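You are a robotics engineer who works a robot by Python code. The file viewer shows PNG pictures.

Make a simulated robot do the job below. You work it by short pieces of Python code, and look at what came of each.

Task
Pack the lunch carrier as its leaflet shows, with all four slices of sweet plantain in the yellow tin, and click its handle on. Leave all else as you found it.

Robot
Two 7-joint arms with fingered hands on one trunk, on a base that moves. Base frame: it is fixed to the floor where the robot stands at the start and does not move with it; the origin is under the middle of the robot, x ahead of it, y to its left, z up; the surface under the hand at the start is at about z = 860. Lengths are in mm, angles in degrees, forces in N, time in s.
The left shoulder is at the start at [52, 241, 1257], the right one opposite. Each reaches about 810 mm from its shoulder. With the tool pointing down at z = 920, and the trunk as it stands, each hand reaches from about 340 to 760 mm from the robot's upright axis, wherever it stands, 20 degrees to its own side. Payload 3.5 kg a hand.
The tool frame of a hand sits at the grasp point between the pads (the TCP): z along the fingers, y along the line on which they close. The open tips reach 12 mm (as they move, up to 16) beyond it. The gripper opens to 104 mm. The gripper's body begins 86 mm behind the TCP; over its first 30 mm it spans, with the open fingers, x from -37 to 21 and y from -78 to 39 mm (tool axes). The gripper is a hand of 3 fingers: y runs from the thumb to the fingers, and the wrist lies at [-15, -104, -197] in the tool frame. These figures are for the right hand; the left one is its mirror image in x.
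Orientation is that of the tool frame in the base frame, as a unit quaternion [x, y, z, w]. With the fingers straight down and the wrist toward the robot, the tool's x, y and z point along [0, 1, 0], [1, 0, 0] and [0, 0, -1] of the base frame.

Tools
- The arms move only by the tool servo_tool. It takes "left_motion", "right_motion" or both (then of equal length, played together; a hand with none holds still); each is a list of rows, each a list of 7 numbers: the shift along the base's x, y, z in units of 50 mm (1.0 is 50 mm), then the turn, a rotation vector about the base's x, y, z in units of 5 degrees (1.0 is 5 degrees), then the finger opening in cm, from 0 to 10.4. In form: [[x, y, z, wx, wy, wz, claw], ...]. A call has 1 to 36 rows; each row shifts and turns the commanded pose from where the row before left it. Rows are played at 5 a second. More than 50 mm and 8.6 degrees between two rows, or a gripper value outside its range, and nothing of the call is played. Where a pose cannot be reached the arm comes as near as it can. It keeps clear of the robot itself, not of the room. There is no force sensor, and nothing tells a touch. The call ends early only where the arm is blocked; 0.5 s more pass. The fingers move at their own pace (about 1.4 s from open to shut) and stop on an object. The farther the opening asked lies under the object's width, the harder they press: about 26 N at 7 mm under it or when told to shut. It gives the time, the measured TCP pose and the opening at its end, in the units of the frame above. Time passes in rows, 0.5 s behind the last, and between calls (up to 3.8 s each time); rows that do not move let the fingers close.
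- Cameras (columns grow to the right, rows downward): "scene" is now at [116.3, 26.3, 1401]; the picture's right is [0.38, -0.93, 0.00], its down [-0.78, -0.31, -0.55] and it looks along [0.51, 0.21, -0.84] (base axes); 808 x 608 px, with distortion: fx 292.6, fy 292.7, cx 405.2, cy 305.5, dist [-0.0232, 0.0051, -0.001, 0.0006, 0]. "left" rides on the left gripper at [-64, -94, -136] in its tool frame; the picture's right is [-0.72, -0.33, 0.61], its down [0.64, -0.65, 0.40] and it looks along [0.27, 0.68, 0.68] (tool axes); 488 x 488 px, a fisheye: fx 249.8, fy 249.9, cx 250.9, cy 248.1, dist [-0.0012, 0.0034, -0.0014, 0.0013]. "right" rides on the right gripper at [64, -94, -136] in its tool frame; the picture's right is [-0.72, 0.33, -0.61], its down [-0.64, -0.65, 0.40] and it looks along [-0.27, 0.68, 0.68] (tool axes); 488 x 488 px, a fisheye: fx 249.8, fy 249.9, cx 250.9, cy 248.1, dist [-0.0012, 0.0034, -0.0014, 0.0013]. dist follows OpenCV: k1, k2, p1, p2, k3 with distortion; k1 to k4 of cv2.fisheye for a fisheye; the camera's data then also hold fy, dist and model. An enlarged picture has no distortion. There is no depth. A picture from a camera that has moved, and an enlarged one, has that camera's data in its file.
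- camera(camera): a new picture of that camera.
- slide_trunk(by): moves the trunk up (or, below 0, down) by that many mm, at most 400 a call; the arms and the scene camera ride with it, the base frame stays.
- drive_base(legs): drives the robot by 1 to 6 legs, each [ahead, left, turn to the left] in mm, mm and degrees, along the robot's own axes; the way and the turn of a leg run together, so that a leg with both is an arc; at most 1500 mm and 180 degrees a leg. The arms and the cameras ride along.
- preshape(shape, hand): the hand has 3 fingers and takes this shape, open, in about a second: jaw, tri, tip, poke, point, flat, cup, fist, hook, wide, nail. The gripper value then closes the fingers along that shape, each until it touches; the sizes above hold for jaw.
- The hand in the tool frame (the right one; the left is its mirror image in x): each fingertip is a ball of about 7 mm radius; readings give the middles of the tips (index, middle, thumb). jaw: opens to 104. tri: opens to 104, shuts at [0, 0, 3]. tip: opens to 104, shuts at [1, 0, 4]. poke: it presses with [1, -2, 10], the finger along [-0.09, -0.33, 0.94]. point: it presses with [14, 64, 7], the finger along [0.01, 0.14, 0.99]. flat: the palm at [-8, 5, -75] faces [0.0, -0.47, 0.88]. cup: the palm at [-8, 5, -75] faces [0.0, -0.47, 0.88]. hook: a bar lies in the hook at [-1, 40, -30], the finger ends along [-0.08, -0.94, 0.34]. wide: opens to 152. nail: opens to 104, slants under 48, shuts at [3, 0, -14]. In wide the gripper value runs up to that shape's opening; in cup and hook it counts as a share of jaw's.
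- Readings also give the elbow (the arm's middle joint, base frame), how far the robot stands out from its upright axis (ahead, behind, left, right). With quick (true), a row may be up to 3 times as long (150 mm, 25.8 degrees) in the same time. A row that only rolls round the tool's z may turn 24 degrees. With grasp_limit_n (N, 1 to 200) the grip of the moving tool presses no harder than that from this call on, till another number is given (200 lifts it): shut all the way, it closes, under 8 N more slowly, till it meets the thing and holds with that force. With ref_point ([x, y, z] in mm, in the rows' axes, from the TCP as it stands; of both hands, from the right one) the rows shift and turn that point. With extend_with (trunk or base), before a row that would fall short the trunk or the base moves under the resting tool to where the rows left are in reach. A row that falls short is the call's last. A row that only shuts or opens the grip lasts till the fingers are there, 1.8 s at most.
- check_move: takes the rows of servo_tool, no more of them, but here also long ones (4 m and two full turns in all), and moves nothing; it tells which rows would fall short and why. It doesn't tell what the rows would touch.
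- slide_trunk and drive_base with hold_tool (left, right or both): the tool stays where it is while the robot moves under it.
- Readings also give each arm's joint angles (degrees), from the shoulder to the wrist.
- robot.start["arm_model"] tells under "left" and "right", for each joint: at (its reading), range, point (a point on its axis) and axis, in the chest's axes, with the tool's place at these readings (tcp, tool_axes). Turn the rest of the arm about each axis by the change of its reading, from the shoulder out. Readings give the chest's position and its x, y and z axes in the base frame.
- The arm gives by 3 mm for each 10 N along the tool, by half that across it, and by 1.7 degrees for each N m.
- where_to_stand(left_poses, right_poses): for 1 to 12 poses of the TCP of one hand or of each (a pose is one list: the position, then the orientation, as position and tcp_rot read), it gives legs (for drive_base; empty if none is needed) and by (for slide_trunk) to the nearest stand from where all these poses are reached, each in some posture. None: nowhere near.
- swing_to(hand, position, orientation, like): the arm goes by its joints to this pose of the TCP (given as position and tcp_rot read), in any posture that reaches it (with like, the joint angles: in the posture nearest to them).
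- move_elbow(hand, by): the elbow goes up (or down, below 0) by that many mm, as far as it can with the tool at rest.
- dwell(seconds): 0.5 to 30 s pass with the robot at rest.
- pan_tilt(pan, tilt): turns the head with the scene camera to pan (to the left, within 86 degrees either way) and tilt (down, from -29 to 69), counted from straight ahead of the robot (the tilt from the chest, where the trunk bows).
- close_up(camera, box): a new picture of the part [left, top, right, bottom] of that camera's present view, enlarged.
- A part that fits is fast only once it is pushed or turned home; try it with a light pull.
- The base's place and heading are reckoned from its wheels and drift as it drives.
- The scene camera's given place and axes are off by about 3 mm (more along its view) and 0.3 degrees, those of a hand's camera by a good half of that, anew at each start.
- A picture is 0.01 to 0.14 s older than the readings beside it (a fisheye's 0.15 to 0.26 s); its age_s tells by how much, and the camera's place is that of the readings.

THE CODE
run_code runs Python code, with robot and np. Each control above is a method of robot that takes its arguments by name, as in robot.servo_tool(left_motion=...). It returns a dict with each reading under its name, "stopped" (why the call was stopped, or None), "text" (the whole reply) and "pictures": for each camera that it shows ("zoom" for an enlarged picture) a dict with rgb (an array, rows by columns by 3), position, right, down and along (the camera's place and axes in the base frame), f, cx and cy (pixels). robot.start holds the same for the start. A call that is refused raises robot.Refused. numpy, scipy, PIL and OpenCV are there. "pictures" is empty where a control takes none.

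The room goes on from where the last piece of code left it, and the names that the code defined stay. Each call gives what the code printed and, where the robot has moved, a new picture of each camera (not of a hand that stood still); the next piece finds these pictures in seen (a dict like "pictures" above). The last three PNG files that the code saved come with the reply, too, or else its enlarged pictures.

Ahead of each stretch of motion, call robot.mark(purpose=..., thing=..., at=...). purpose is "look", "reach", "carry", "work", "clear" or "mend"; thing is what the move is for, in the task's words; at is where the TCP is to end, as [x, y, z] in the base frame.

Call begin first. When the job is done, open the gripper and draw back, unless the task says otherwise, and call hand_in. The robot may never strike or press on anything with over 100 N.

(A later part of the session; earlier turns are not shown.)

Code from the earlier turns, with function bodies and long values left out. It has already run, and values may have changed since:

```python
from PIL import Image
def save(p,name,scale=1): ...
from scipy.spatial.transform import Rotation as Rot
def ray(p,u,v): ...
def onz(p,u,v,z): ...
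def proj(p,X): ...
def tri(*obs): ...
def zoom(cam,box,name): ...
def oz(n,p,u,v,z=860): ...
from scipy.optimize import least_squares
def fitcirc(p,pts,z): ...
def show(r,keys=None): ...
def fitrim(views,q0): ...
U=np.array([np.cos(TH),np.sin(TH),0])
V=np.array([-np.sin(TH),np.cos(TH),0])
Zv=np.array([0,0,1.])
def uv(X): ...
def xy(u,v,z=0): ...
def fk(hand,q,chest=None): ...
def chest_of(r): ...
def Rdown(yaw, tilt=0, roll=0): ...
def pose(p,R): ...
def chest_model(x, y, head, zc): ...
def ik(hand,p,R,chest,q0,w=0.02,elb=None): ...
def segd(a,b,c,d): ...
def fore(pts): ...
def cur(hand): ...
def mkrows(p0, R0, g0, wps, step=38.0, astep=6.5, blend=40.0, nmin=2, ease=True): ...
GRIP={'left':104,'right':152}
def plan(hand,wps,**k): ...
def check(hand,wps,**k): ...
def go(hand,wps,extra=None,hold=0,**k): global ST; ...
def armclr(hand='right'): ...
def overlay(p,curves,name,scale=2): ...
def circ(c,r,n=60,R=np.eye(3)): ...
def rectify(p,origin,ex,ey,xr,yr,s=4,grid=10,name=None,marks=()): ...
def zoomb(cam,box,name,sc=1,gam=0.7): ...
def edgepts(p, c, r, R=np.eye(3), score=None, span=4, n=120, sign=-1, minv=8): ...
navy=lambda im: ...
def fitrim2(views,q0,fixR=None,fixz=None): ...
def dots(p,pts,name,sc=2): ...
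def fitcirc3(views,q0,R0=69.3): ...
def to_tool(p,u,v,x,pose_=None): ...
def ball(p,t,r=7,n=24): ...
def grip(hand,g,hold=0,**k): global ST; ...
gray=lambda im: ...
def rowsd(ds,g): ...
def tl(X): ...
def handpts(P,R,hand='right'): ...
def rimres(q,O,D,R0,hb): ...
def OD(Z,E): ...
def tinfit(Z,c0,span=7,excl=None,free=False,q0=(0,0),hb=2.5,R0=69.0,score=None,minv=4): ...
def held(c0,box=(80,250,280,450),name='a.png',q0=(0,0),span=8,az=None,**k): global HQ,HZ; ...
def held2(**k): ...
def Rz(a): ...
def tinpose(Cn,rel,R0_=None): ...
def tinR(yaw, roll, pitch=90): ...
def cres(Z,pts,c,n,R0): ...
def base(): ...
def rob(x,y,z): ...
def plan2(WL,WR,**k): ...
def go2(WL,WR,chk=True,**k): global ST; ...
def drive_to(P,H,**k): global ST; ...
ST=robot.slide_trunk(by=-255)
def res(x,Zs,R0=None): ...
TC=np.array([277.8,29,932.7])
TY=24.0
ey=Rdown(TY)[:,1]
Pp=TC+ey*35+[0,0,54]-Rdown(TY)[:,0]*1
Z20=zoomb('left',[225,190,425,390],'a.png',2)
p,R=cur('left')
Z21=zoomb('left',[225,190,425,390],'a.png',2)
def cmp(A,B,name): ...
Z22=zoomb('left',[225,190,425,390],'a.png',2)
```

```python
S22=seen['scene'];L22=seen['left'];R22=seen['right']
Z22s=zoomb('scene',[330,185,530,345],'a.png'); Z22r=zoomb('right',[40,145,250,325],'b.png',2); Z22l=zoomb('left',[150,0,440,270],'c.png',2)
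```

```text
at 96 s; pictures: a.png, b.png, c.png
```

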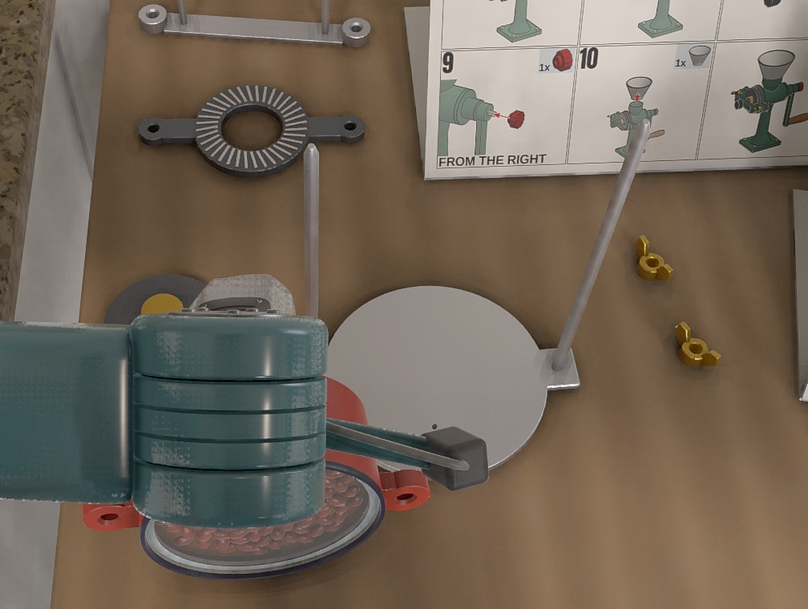

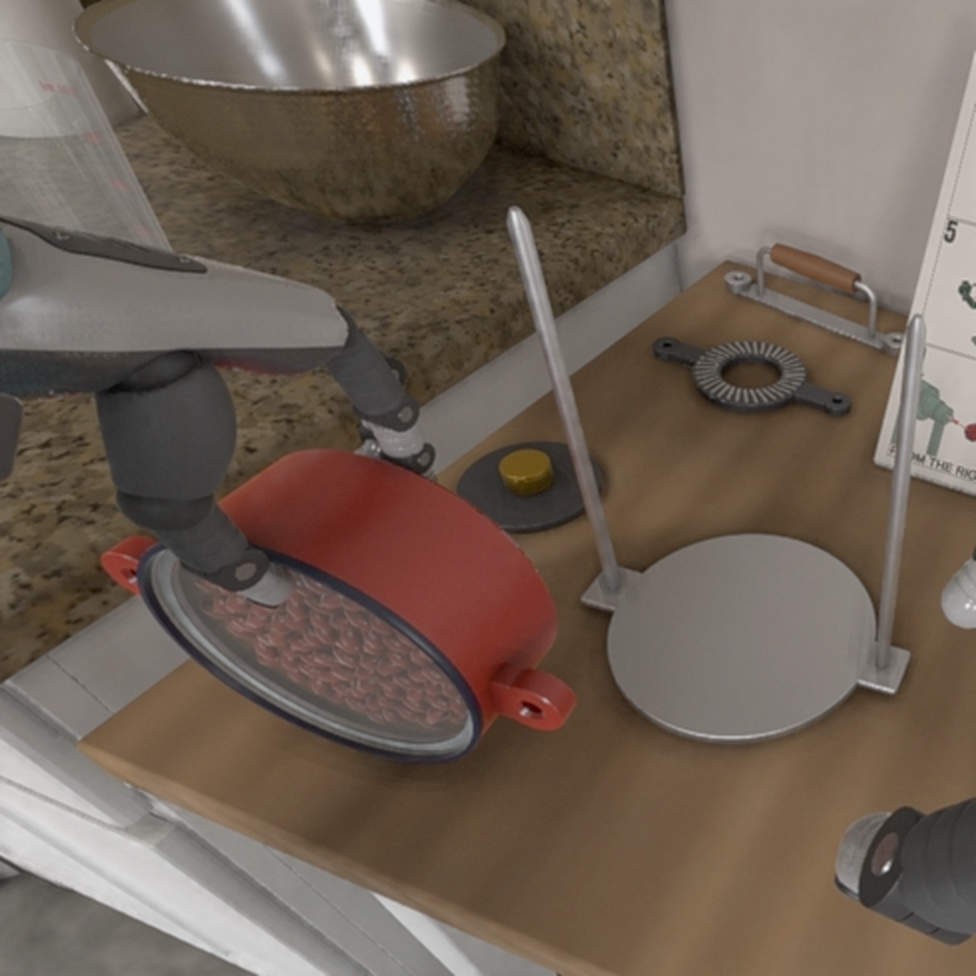

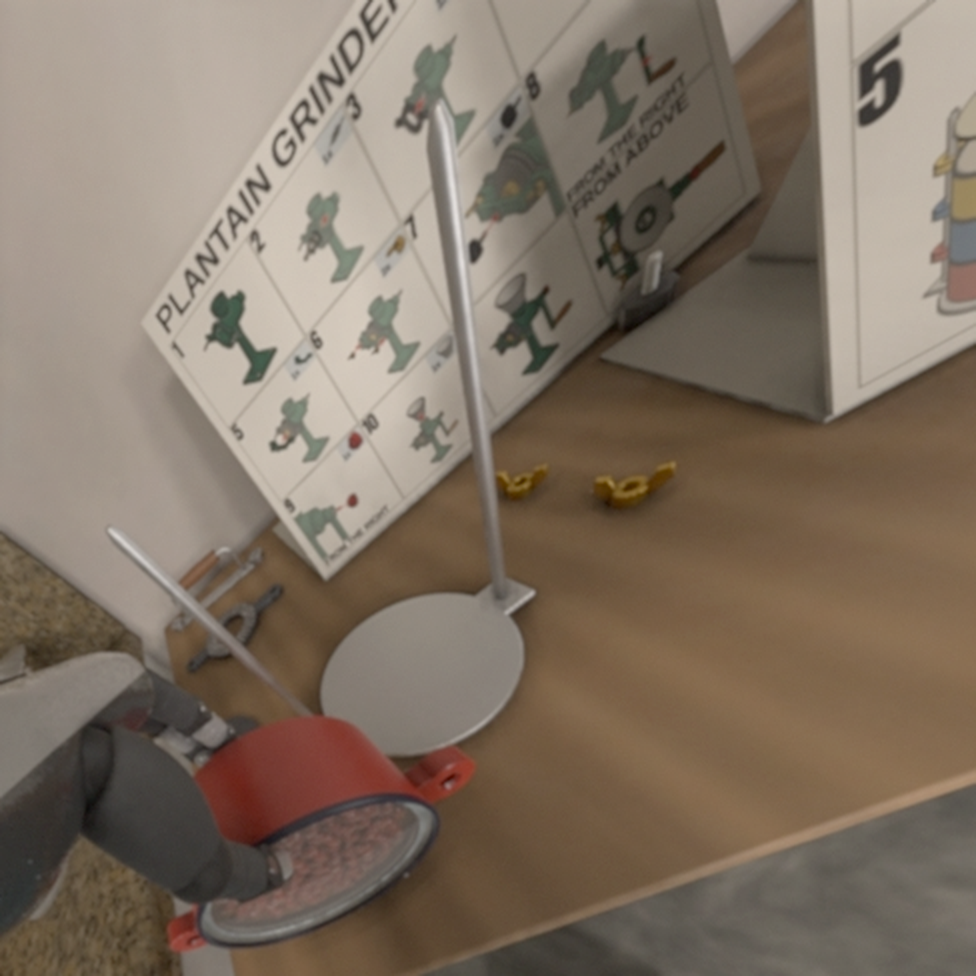

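```python
def T(nm,*o):
    X,rr=tri(*o); print(nm,X,'table',uv(X),rr); return X
tL=T('tipL',(Z22s,312,145),(Z22r,515/2,209/2),(Z22l,111/2,531/2))
tR=T('tipR',(Z22s,648,121),(Z22r,919/2,317/2),(Z22l,439/2,104/2))
T('baseR',(Z22s,561,366),(Z22r,883/2,664/2),(Z22l,501/2,595/2))
T('boss',(Z22s,162,303),(Z22r,525/2,463/2))
print('corner',uv(onz(Z22r,80/2,742/2,860)),uv(onz(S22,337,357,860)),uv(onz(L22,255,420,860)))
print('counter corner',T('c',(S22,312,364),(L22,226,450),(R22,17,287)))
a=T('lugL',(Z22s,108,517),(Z22r,128/2,573/2),(Z22l,185/2,940/2)); b_=T('lugR',(Z22s,407,494),(Z22r,533/2,709/2),(Z22l,449/2,783/2))
d=a-b_; print(np.linalg.norm(d),'yaw',np.degrees(np.arctan2(d[1],d[0]))-90,'roll',np.degrees(np.arcsin(d[2]/np.linalg.norm(d))))
p,R=cur('left'); print('lug mid in tool',R.T@((a+b_)/2-p),np.degrees(Rot.from_matrix(R@Rdown(24).T).as_rotvec()))
rr_=np.array([(137,578),(147,550),(290,562),(370,598),(440,652),(477,705),(481,735),(462,757),(420,761),(350,748),(270,713),(200,665),(153,615)])/2
def res(x,Zs):
    Rt=tinR(x[3],0,x[4]); out=[]
    for Z,P_ in Zs:
        O,D=OD(Z,P_); n=Rt[:,2]; o=[]
        for h_ in (0,3.7):
            c=x[:3]-n*h_; t=((c-O)@n)/(D@n); o.append((np.linalg.norm(O+D*t[:,None]-c,axis=1)-69.3)*np.abs(D@n)**.5)
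        out.append(np.minimum(*o))
    return np.concatenate(out)
rl=np.array([(0,735),(200,508),(300,455),(400,417),(490,399),(570,405),(620,437),(634,480),(610,545),(540,620),(440,693),(320,755),(200,795),(110,806),(40,795)])/2
for Zs in ([(Z22,rl)],[(Z22r,rr_)]):
    s=least_squares(res,[100,578,950,24,90],args=(Zs,),loss='soft_l1'); print(s.x,np.abs(s.fun).mean().round(2),'in tool',R.T@(s.x[:3]-p))
```

```text
tipL [ 245.  596. 1101.] table [ 412.9  494.7 1101. ] [4.1, 2.5, 2.0]
tipR [ 309.8  434.6 1101.5] table [ 426.1  321.3 1101.5] [4.1, 3.5, 0.9]
baseR [309.5 434.5 868.5] table [425.8 321.3 868.5] [5.6, 3.0, 3.4]
boss [267.6 709.9 886.5] table [468.7 596.6 886.5] [5.5, 5.5]
corner [225.5 659.5 860. ] [228.  658.1 860. ] [230.9 665.7 860. ]
c [-23.1 732.  886.1] table [198.1 705.1 886.1] [5.7, 0.5, 5.4]
counter corner [-23.1 732.  886.1]
lugL [ 74.9 661.4 967.6] table [270.3 608.2 967.6] [1.2, 3.1, 2.6]
lugR [147.5 507.5 935.9] table [293.2 439.7 935.9] [5.0, 2.7, 3.5]
173.02087824107133 yaw 25.25579062180121 roll 10.547611130929313
lug mid in tool [  1.9 -23.1  48.9] [0.3 0.2 0.1]
[ 99.3 580.2 948.9  24.9  88.1] 0.16 in tool [  2.8 -35.6  51.8]
[ 98.6 580.5 945.4  24.9  87.7] 0.44 in tool [  3.4 -36.1  55.3]
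at 96 s; pictures: none, as the robot has not moved
```

```python
ROD_L=tL.copy();ROD_R=tR.copy()
CT=np.array([3,-35.8,53.0]); 
p,R=cur('left'); Rt0=tinR(24.9,0,88); TR=R.T@Rt0   # tin axes in tool
FA=17.5+17; ef=Rdown(FA)[:,1]; AC=xy(305,578); PIV=AC-ef*65
def laypose(phi,piv,clr,yaw=FA):
    Rt=tinR(yaw,0,90-phi); Rh=Rt@TR.T
    low=[-Rt[:,1]*69.5-Rt[:,2]*62,-Rt[:,1]*65-Rt[:,2]*68]; zl=min(l[2] for l in low)
    c=np.array([piv[0]-low[1][0],piv[1]-low[1][1],863+clr-zl])
    return c-Rh@CT,Rh,0
W=[laypose(6,xy(322,552),12,yaw=FA-4)]+[laypose(ph,PIV+(xy(322,552)-PIV)*(1-(ph-6)/54)**1.0,cl) for ph,cl in ((15,9),(25,7),(35,5),(45,4),(53,3),(60,1))]
chh=chest_of(ST); qq=np.array(ST['left_joint angles'])
for w_ in W:
    qq,err,pts=ik('left',w_[0],w_[1],chh,qq); cam=w_[0]+w_[1]@[-72,-96,-142]
    print(uv(w_[0]),'err %.1f'%err,qq.round(0),'wrist',uv(pts[5]),'cam',uv(cam),'forearm-rod %.0f'%segd(*fore(pts),ROD_L,ROD_L-[0,0,230]))
c=check('left',W,step=14,astep=3.5,blend=5)
```

```text
[ 302.   543.4 1000.9] err 0.0 [  43.   29.  -78.  119.   14. -105.   99.] wrist [ 210.9  538.2 1205.1] cam [ 233.6  454.3 1149. ] forearm-rod 231
[308.  548.9 998.7] err 0.0 [  43.   30.  -71.  115.   25. -103.   98.] wrist [ 249.1  547.  1214.5] cam [ 269.2  462.3 1158.5] forearm-rod 206
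[313.9 556.5 993.9] err 0.0 [ 43.  31. -66. 110.  37. -99.  92.] wrist [ 291.7  565.8 1216.3] cam [ 302.6  478.3 1162.2] forearm-rod 182
[319.3 563.9 985.4] err 0.0 [ 43.  32. -61. 102.  47. -95.  84.] wrist [ 334.3  584.6 1207.6] cam [ 336.4  494.4 1156.9] forearm-rod 160
[323.5 571.  975.3] err 0.0 [ 43.  31. -58.  91.  56. -94.  75.] wrist [ 375.1  602.8 1190.7] cam [ 369.1  510.2 1145. ] forearm-rod 145
[325.6 576.3 964.9] err 0.0 [ 44.  29. -56.  81.  62. -93.  68.] wrist [ 405.3  616.7 1170. ] cam [ 393.6  522.3 1129.3] forearm-rod 140
[326.4 580.5 953. ] err 0.0 [ 44.  26. -55.  71.  67. -94.  61.] wrist [ 429.4  628.  1145.9] cam [ 413.1  532.3 1110.2] forearm-rod 142
20 rows: every row is in reach
left fingertips at the last pose, as now bent (base frame): [[152.0, 655.0, 916.0], [143.0, 669.0, 918.0], [120.0, 641.0, 977.0]]
at 96 s; pictures: scene
```

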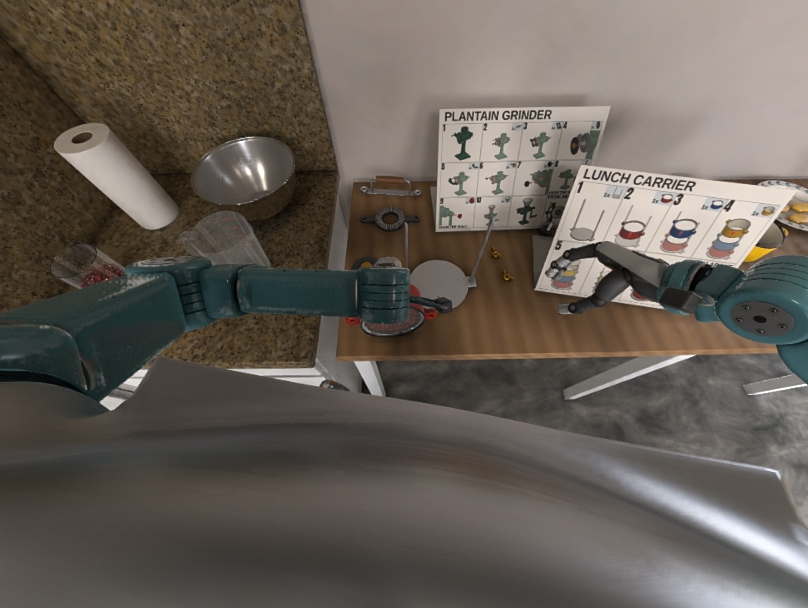

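```python
FA=17.5+20; ef=Rdown(FA)[:,1]; AC=xy(305,585); PIV=AC-ef*65
W=[laypose(6,xy(322,556),12,yaw=FA-6)]+[laypose(ph,PIV+(xy(322,556)-PIV)*(1-(ph-6)/54),cl,yaw=FA-max(0,(25-ph)*.25)) for ph,cl in ((15,9),(25,7),(35,5),(45,4),(53,3),(60,1))]
print('cam end',uv(W[-1][0]+W[-1][1]@[-72,-96,-142]))
r=go('left',W,step=14,astep=3.5,blend=5)
Z23=zoomb('left',[225,190,425,390],'a.png',2); Z23r=zoomb('right',[20,145,200,325],'b.png',2); Z23s=zoomb('scene',[290,220,470,370],'c.png')
```

```text
cam end [ 415.4  545.  1110.2]
stopped None | pos [133.7 659.7 953.2] err [-0.4  0.2  0.2] rot err [ 0.2 -0.3 -0.3] grip 60.7 
 joints [42.9, 28.2, -54.4, 72.9, 67.1, -93.1, 62.9] elbow [-43.8, 846.7, 1194.5] tips [[-5.1, 40.6, 6.6], [10.3, 39.9, 4.6], [-0.4, -29.0, 3.1]] chest [-214.9, 460.0, 1390.9]
at 101 s; pictures: scene, left, a.png, b.png, c.png
```

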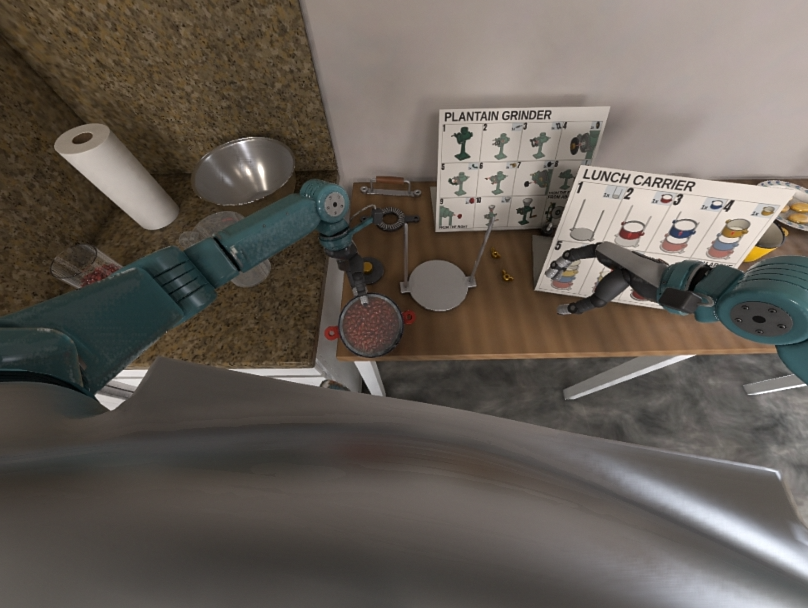

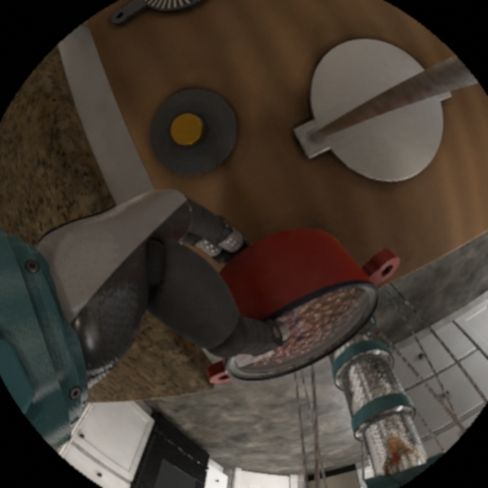

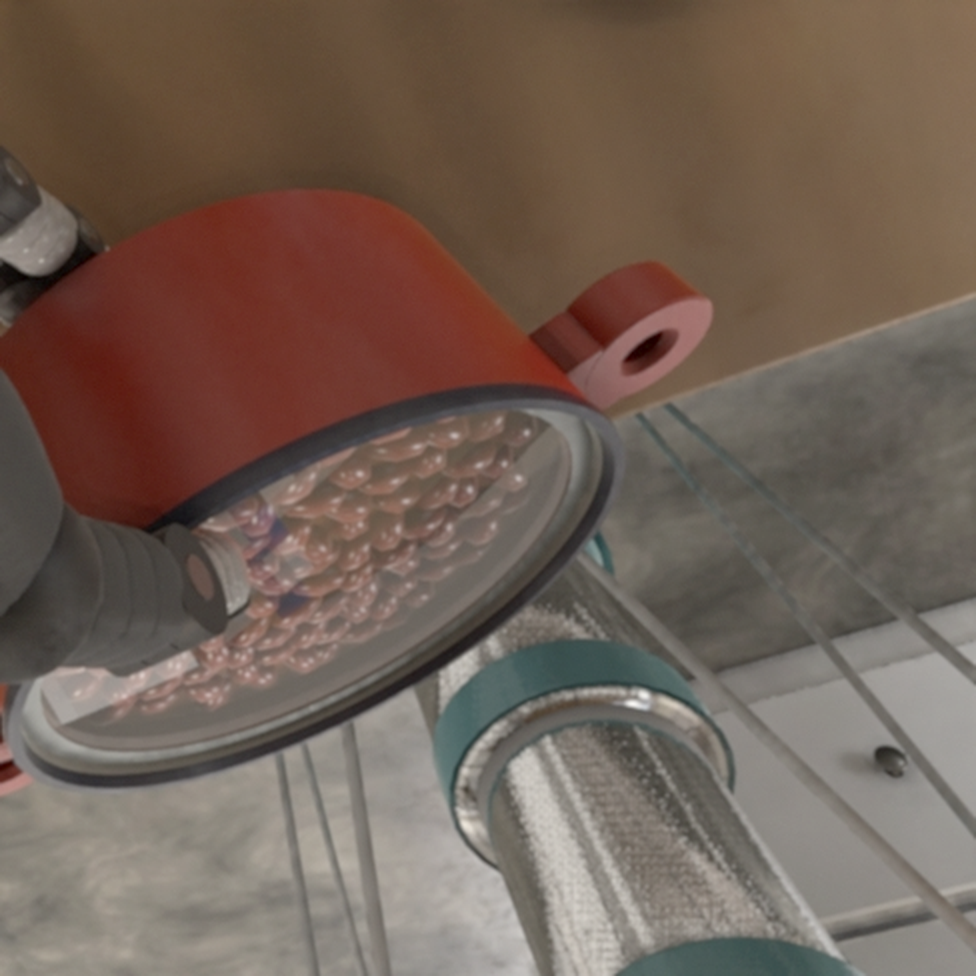

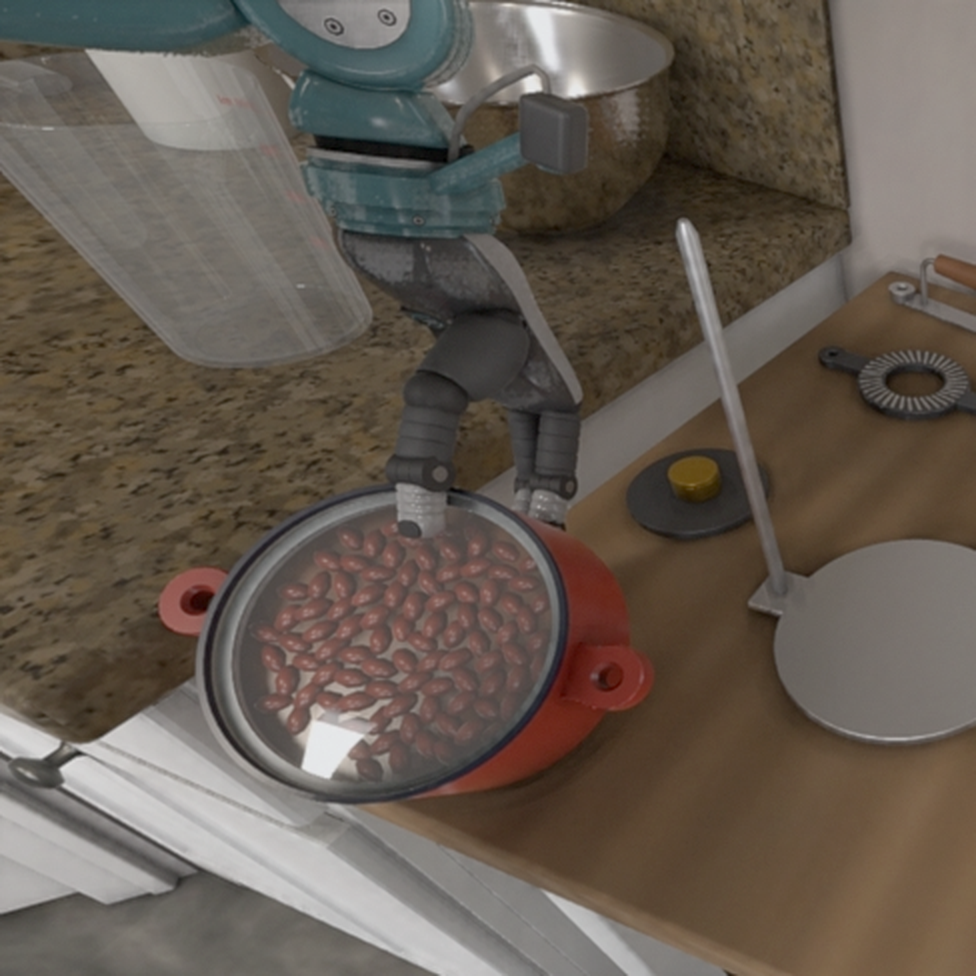

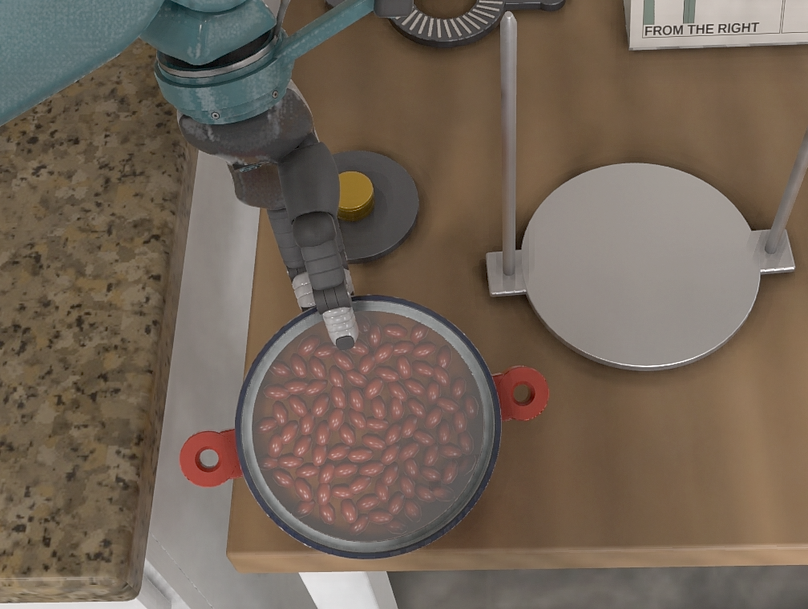

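```python
p,R=cur('left'); tip=np.array(ST['left_fingertips'])[:2].mean(0); t0=p+R@tip; s0=(t0-PIV)@ef; lat=t0-PIV-s0*ef; lat[2]=0; print(s0,t0[2]-863,lat)
def tippose(s,z,g,tilt):
    Rh=Rdown(FA,tilt); return PIV+lat+ef*s+[0,0,863+z]-Rh@np.array([2.5,g/2+7.3,5.3]),Rh,g
seq=[(s0,t0[2]-863-2.5,65,-58),(s0+2,47,74,-57),(s0+5,42,84,-55),(s0+8,35,94,-52),(s0+11,28,104,-49),(s0+14,21,104,-47),(s0+16,15,104,-45),(s0+18,11,104,-45),(s0+21,9,104,-45),(s0+27,8.5,104,-45),(s0+35,8.5,104,-45),(s0+42,9.5,104,-45),(s0+46,14,104,-45),(s0+48,24,104,-45)]
def rows_from(hand,poses):
    p,R=cur(hand); rows=[]
    for P_,R_,g in poses:
        rows.append([*((P_-p)/50),*(np.degrees(Rot.from_matrix(R_@R.T).as_rotvec())/5),g/10]); p,R=P_,R_
    return [[float(x) for x in r] for r in rows]
poses=[tippose(*s) for s in seq]
for P_,R_,g in poses[::3]+poses[-1:]: print(uv(P_),'cam',uv(P_+R_@[-72,-96,-142]),'mcp',uv(P_+R_@[0,48,-77]))
rows=rows_from('left',poses); c=robot.check_move(left_motion=rows); print(c['text'])
if 'every row is in reach' in c['text']:
    ST=robot.servo_tool(left_motion=rows); GRIP['left']=104; show(ST,['left_p','left_f'])
    Z24r=zoomb('right',[20,145,200,325],'b.png',2); Z24s=zoomb('scene',[290,220,470,370],'c.png')
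```

```text
102.75641901860438 53.1473867620208 [ 0.9 -1.1  0. ]
[326.2 588.5 950.2] cam [ 416.2  544.7 1106.9] mcp [411.5 619.6 950.3]
[321.9 586.9 944.1] cam [ 396.1  537.3 1107.1] mcp [406.6 617.8 953.6]
[321.  586.6 923.7] cam [ 376.2  530.1 1092. ] mcp [404.  616.9 944.2]
[331.3 590.4 917.2] cam [ 386.5  533.9 1085.5] mcp [414.4 620.6 937.7]
[349.2 596.9 922.7] cam [ 404.4  540.4 1091. ] mcp [432.2 627.1 943.2]
[351.  597.6 932.7] cam [ 406.2  541.  1101. ] mcp [434.1 627.8 953.2]
every row is in reach
left fingertips at the last pose, as now bent (base frame): [[177.0, 685.0, 898.0], [169.0, 698.0, 901.0], [137.0, 661.0, 951.0]]
stopped None
left_position [155.7, 674.5, 931.9]
left_fingertips [[-6.3, 59.3, 1.6], [10.9, 59.3, 3.4], [-0.3, -59.8, 1.4]]
at 105 s; pictures: scene, left, b.png, c.png
```

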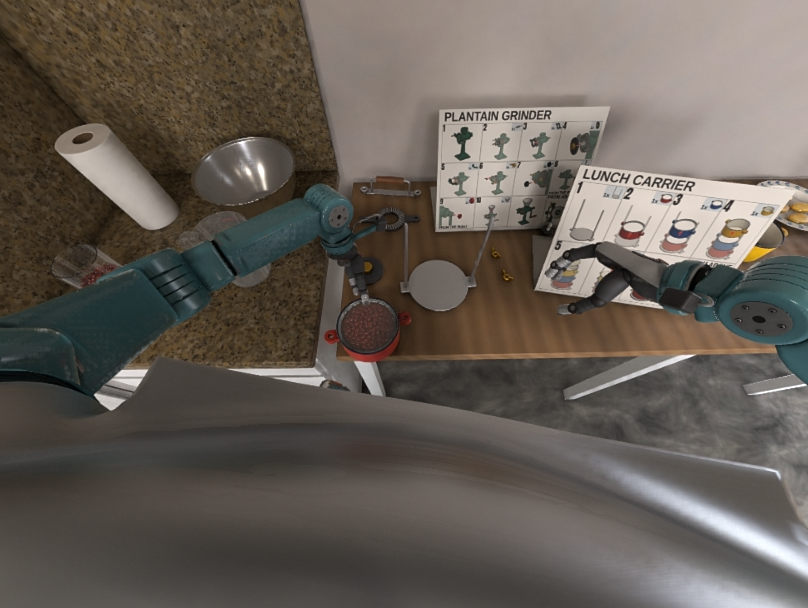

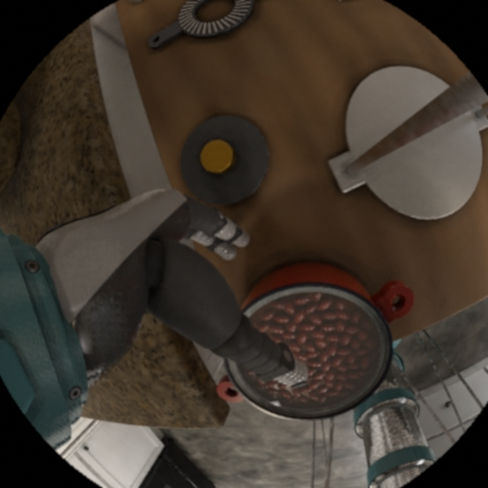

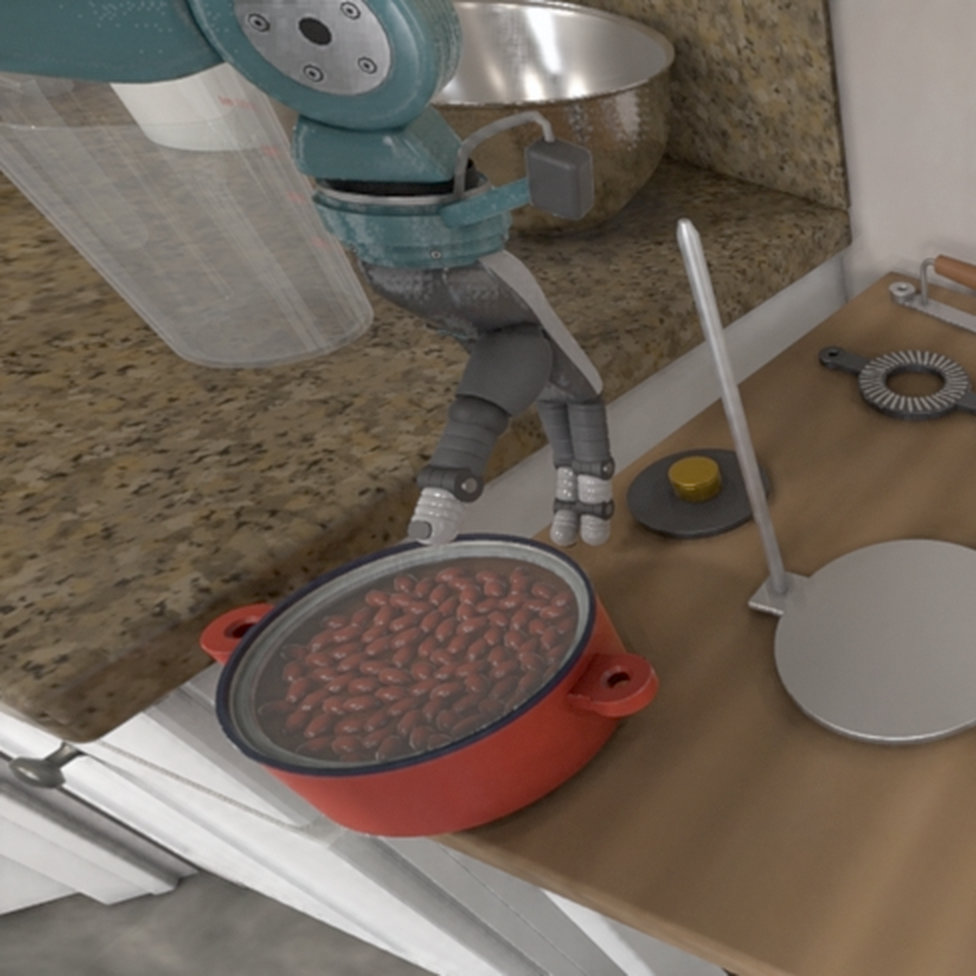

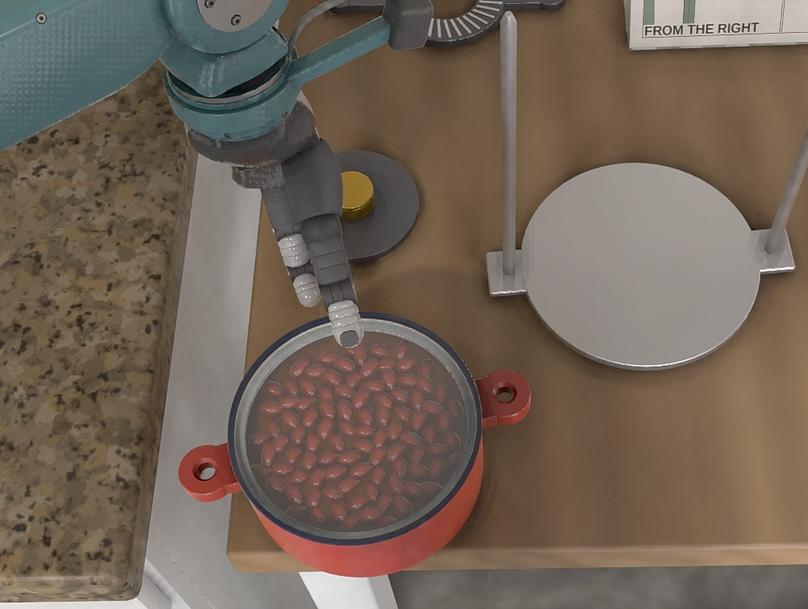

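```python
Z24l=zoomb('left',[215,245,425,455],'a.png',2)
q,E=tinfit(Z24l,[*xy(283,583)[:2],931],span=14,hb=3.7,excl=lambda u,v:False); print(uv(q[:3]))
a=onz(Z24s,205,470,919); b_=onz(Z24s,507,393,919); print(uv(a),uv(b_),np.linalg.norm(a-b_)); d=a-b_; TY=np.degrees(np.arctan2(d[1],d[0]))-90; print(TY)
a2=T('lugL',(Z24s,205,470),(Z24r,243/2,628/2)); b2=T('lugR',(Z24s,507,393),(Z24r,618/2,681/2))
LEAN=32; LR=85.8; SG={'left':1,'right':-1}
def lugpose(hand,C,yaw,back=0,dz=0):
    # C: rim centre (top); returns TCP pose for a side pinch of that hand's lug
    sg=SG[hand]; Rh=Rdown(yaw,0,-sg*LEAN); out=sg*Rdown(yaw)[:,0]
    th=np.array(C,float)+out*(LR-1)+[0,0,-18+dz]
    return th-Rh[:,2]*(3.5+back),Rh
dots(Z24l,E,'a.png')
```

```text
rim [ 92.4 639.4 930.1   0.    0. ] [0.13, 1.95, 2.43] 77
[280.5 582.1 930.1]
[257.7 662.9 919. ] [302.1 495.2 919. ] 173.47065831767722
32.30906809405903
lugL [ 45.6 709.9 916. ] table [256.9 663.3 916. ] [1.8, 1.8]
lugR [137.  562.2 917.4] table [299.7 495.  917.4] [2.8, 2.8]
at 107 s; pictures: a.png
```

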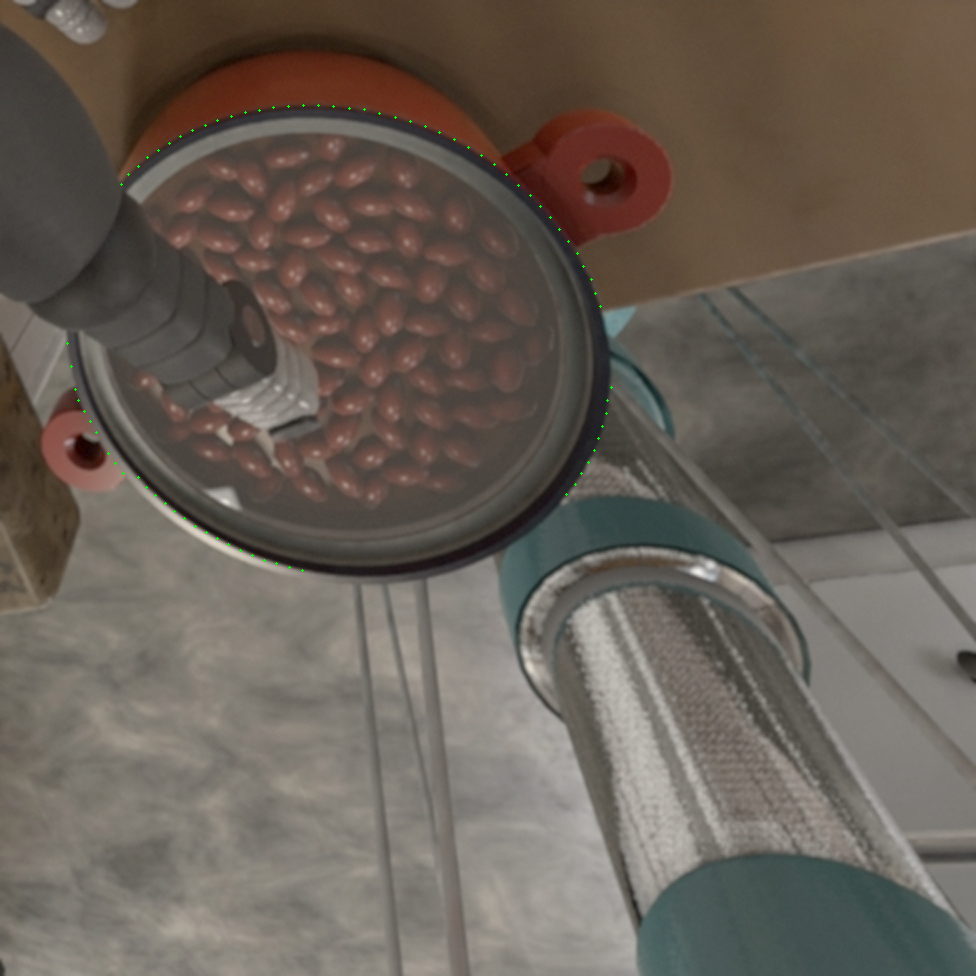

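```python
TC=xy(279.5,580,930); TY=32.3
robot.mark(purpose='reach',thing='red tin',at=[float(x) for x in lugpose('right',TC,TY)[0]])
pl,Rl=cur('left')
WL=[(pl+[0,0,55]+V*20,Rdown(FA,-38,-5),90),(lugpose('left',TC,TY,60)[0]+[0,0,15],Rdown(TY,-8,-26),60),(*lugpose('left',TC,TY,35),52)]
WR=[(lugpose('right',TC,TY,75)[0],Rdown(TY,0,LEAN),52),(*lugpose('right',TC,TY,35),52)]
r=go2(WL,WR,step=26,astep=5,blend=25)
Z25l=zoomb('left',[225,200,425,400],'a.png',2); Z25r=zoomb('right',[65,200,265,400],'b.png',2); Z25s=zoomb('scene',[290,250,470,385],'c.png')
```

```text
stopped None t 110.3 chest [-216.3, 459.8, 1389.7]
left [ 35.2 725.7 947. ] err [-0.7 -0.4  2.4] [-0.1  0.3  0. ] grip 51.4 [-10.4, 65.2, -50.1, 126.9, -26.1, -46.3, 129.4] elbow [-266.7, 961.4, 1240.4]
right [149.  546.  944.6] err [ 0.6 -2.3 -0. ] [-0.  -0.2 -0.2] grip 50.9 [22.5, 18.7, -53.1, 93.3, 38.0, -44.9, 31.9] elbow [-39.9, 162.6, 1120.1]
at 110 s; pictures: scene, right, left, a.png, b.png, c.png
```

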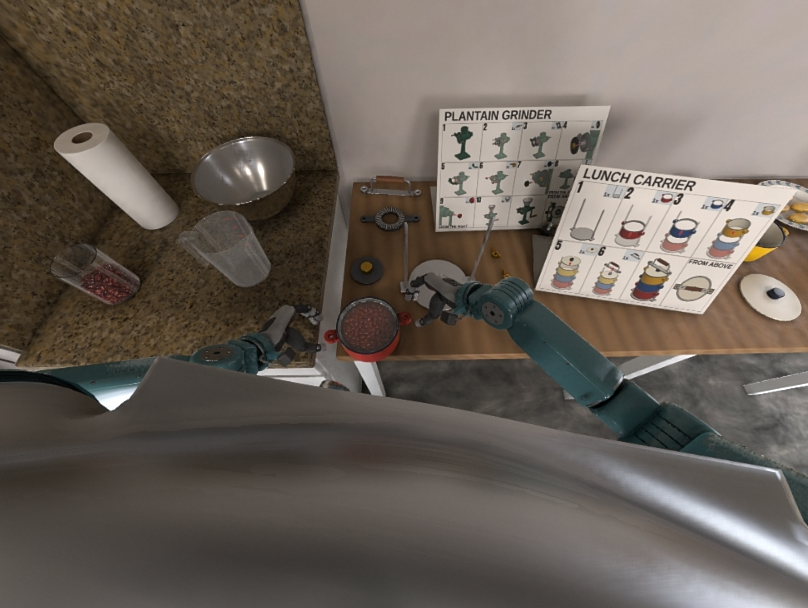

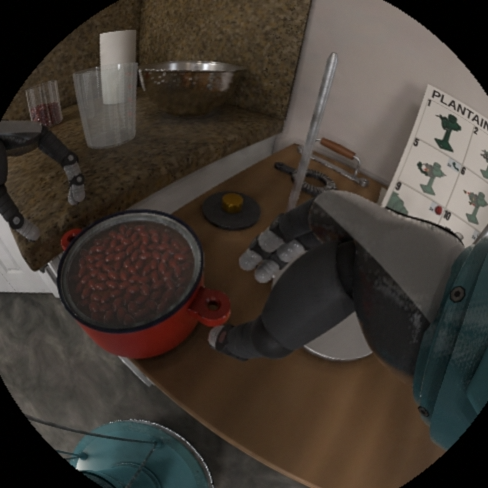

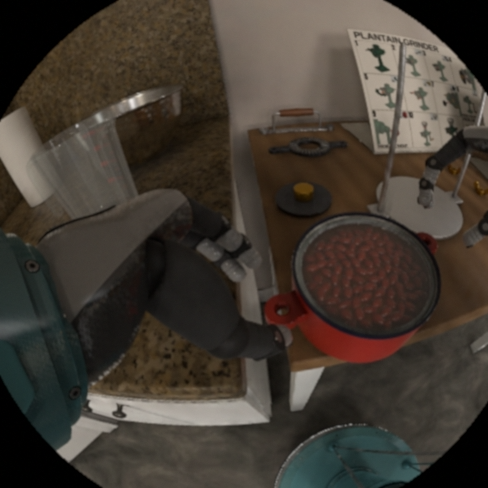

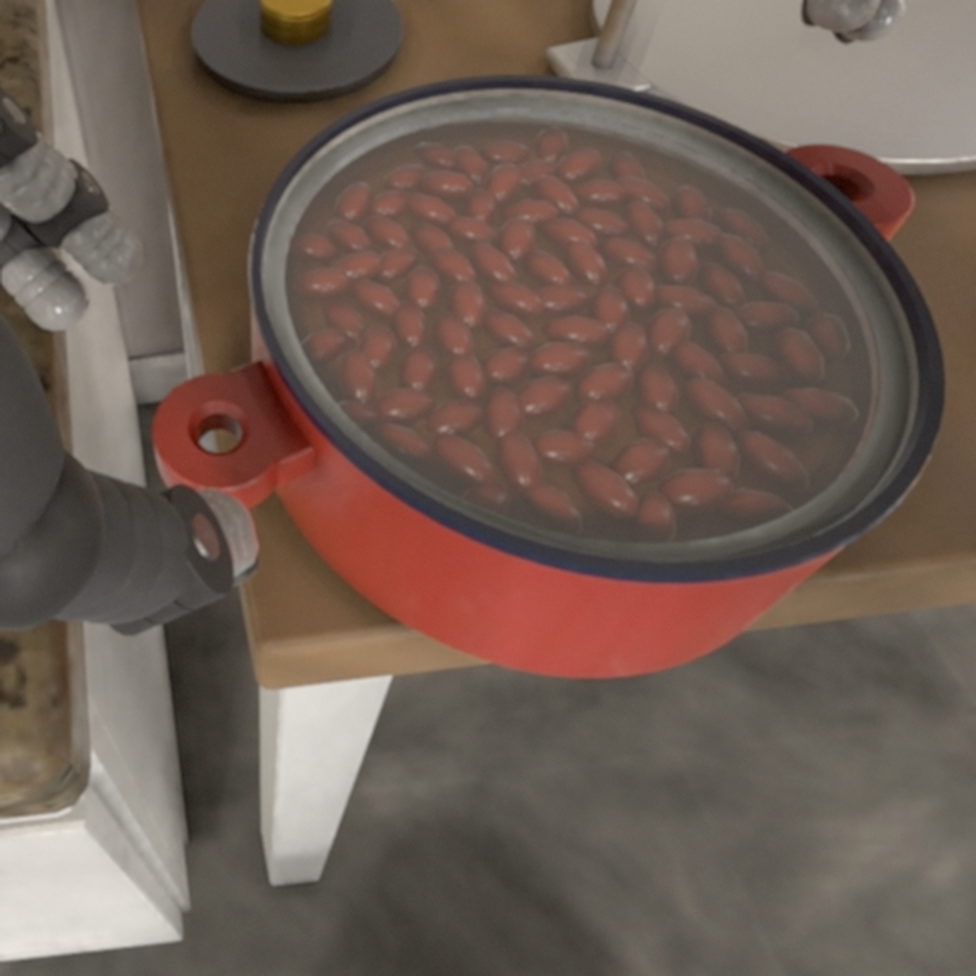

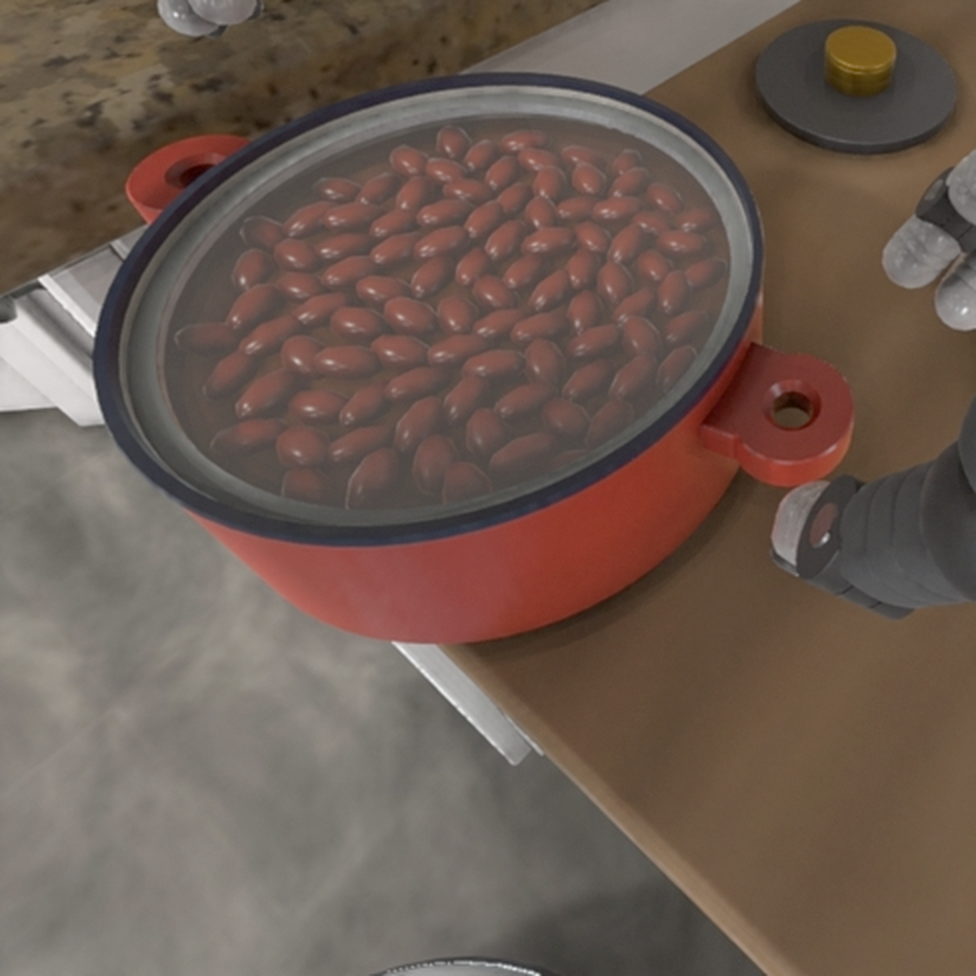

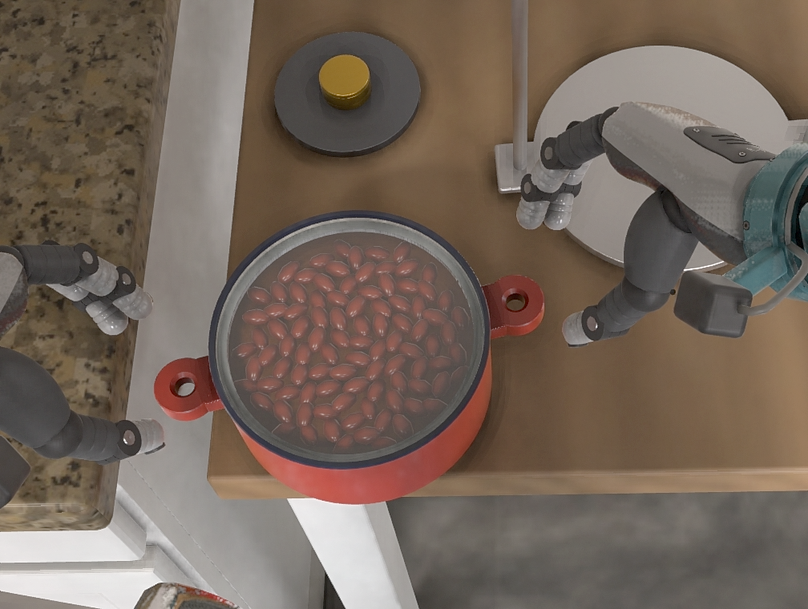

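```python
def lugfit(Z,c0,rz,span=1.6,r=6.85,score=None,sign=1,init_px=None):
    pass
MEAS={}
for hand,Z,px in (('left',Z25l,(218/2,427/2)),('right',Z25r,(793/2,403/2))):
    q,E=tinfit(Z,TC,span=8,hb=3.7); sg=SG[hand]; out=sg*Rdown(TY)[:,0]
    for dz in (10,12,14):
        l=onz(Z,*px,q[2]-dz); print(hand,dz,'radial %.1f tangential %.1f'%((l-q[:3])@out,(l-q[:3])@Rdown(TY)[:,1]))
    l=onz(Z,*px,q[2]-12); MEAS[hand]=(q[:3].copy(),l)
    overlay(Z,[circ(l,14.5,40),circ(l-[0,0,11],14.5,40),circ(l,6.85,24),circ(q[:3],69,80)],'a.png' if hand=='left' else 'b.png',2)
    p,R=cur(hand); print(hand,'lug',l,'TCP',p,'in tool',R.T@(l-p))
```

```text
rim [ 88.2 640.9 931.3   0.    0. ] [0.16, 0.33, 0.49] 119
left 10 radial 84.9 tangential -0.9
left 12 radial 84.5 tangential 0.1
left 14 radial 84.1 tangential 1.2
left lug [ 43.2 712.4 919.3] TCP [ 35.2 725.7 947. ] in tool [ 1.5 -0.3 31.7]
rim [ 90.  636.4 929.4   0.    0. ] [0.11, 0.27, 0.44] 119
right 10 radial 85.6 tangential -0.5
right 12 radial 85.2 tangential 0.6
right 14 radial 84.7 tangential 1.7
right lug [136.  564.8 917.4] TCP [149.  546.  944.6] in tool [ 5.  -1.1 35.1]
at 110 s; pictures: a.png, b.png
```

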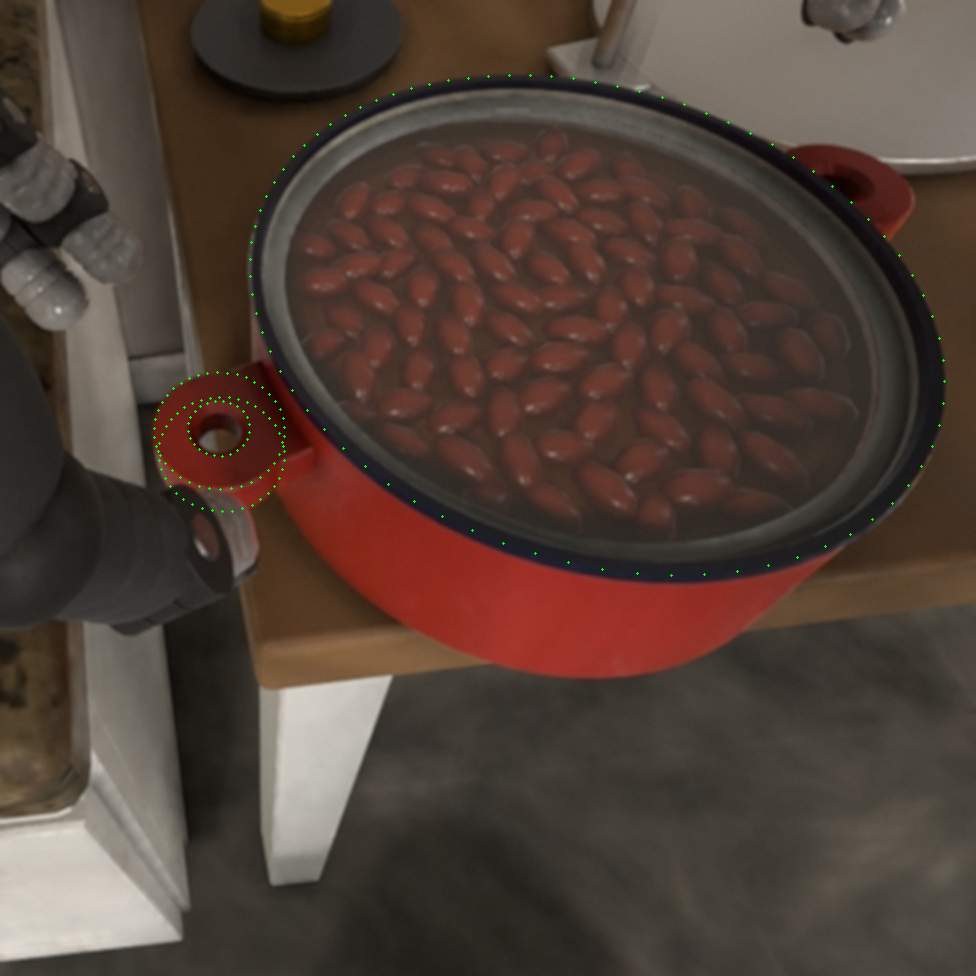

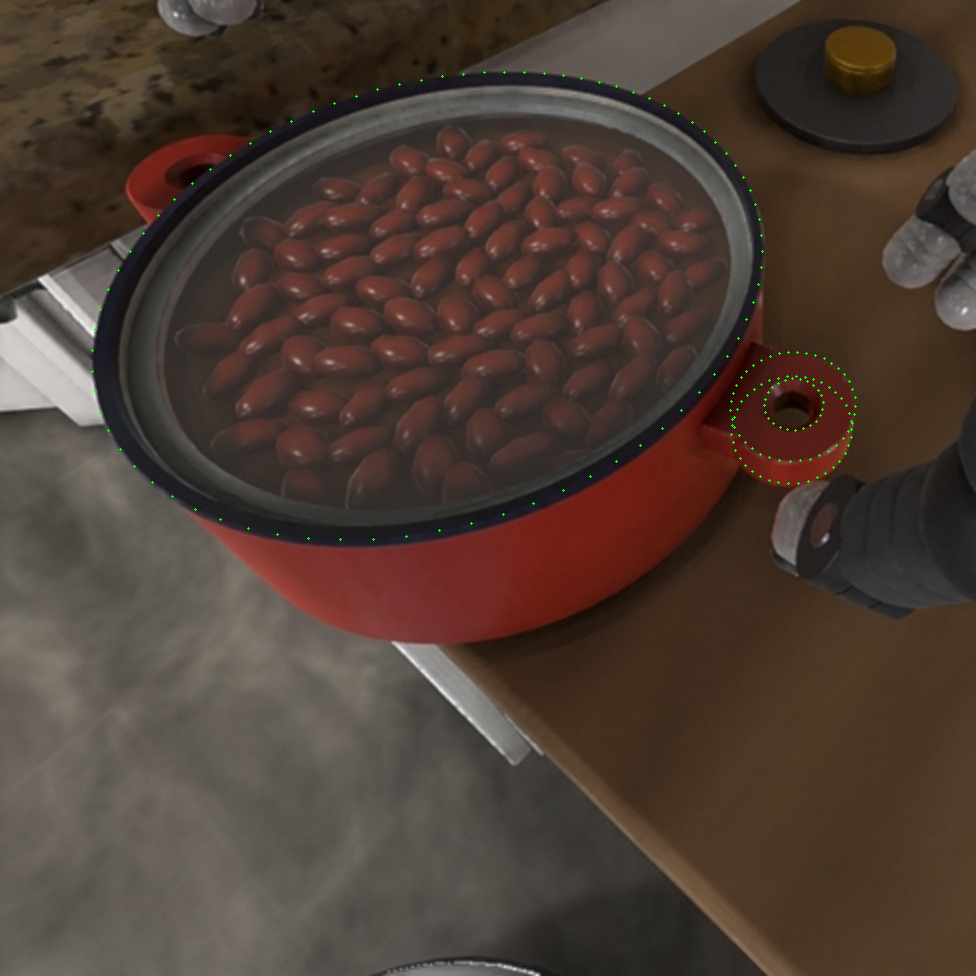

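```python
def pinchpose(hand,l,yaw,dz=0):
    sg=SG[hand]; Rh=Rdown(yaw,0,-sg*LEAN); out=sg*Rdown(yaw)[:,0]
    return np.array(l,float)-out*1+[0,0,-6.0+dz]-Rh[:,2]*3.5,Rh
r=go2([(*pinchpose('left',MEAS['left'][1]-[0,0,1],TY),52)],[(*pinchpose('right',MEAS['right'][1]-[0,0,1],TY),52)],step=11)
def look2(c0,span=6,free=False,**k):
    global ZL,ZR,MQ
    ZL=zoomb('left',[215,185,425,395],'a.png',2); ZR=zoomb('right',[70,185,280,395],'b.png',2); MQ={}
    for hand,Z in (('left',ZL),('right',ZR)):
        q,E=tinfit(Z,c0,span=span,hb=3.7,free=free,**k); MQ[hand]=q; sg=SG[hand]; out=sg*Rdown(TY)[:,0]
        p,R=cur(hand); tips=np.array(ST[hand+'_fingertips'])@R.T+p
        print(hand,'tips radial,tangential,height',((tips-q[:3])@np.stack([out,Rdown(TY)[:,1],Zv],1)).round(1).tolist())
look2(TC); Zs=zoomb('scene',[300,270,450,380],'c.png')
```

```text
stopped None t 111.7 chest [-216.4, 459.7, 1389.7]
left [ 41.6 712.3 914.6] err [-1.1 -0.8 -0.7] [ 0.1 -0.4 -0.1] grip 51.4 [-9.4, 57.9, -51.2, 119.8, -29.1, -44.4, 127.7] elbow [-265.7, 942.1, 1209.2]
right [135.7 564.1 915. ] err [-0.7  0.   1.6] [-0.  -0.2 -0.2] grip 50.9 [20.8, 14.7, -54.7, 87.1, 35.2, -40.6, 30.8] elbow [-49.6, 186.2, 1114.9]
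rim [ 89.4 641.1 928.5   0.    0. ] [0.22, 0.37, 0.55] 98
left tips radial,tangential,height [[79.0, 30.8, -14.5], [92.9, 31.2, -23.3], [84.5, -36.5, -17.1]]
rim [ 90.9 636.2 928.3   0.    0. ] [0.1, 0.26, 0.45] 114
right tips radial,tangential,height [[78.0, 31.6, -14.1], [92.2, 32.3, -23.1], [82.7, -33.7, -16.6]]
at 112 s; pictures: scene, right, left, a.png, b.png, c.png
```

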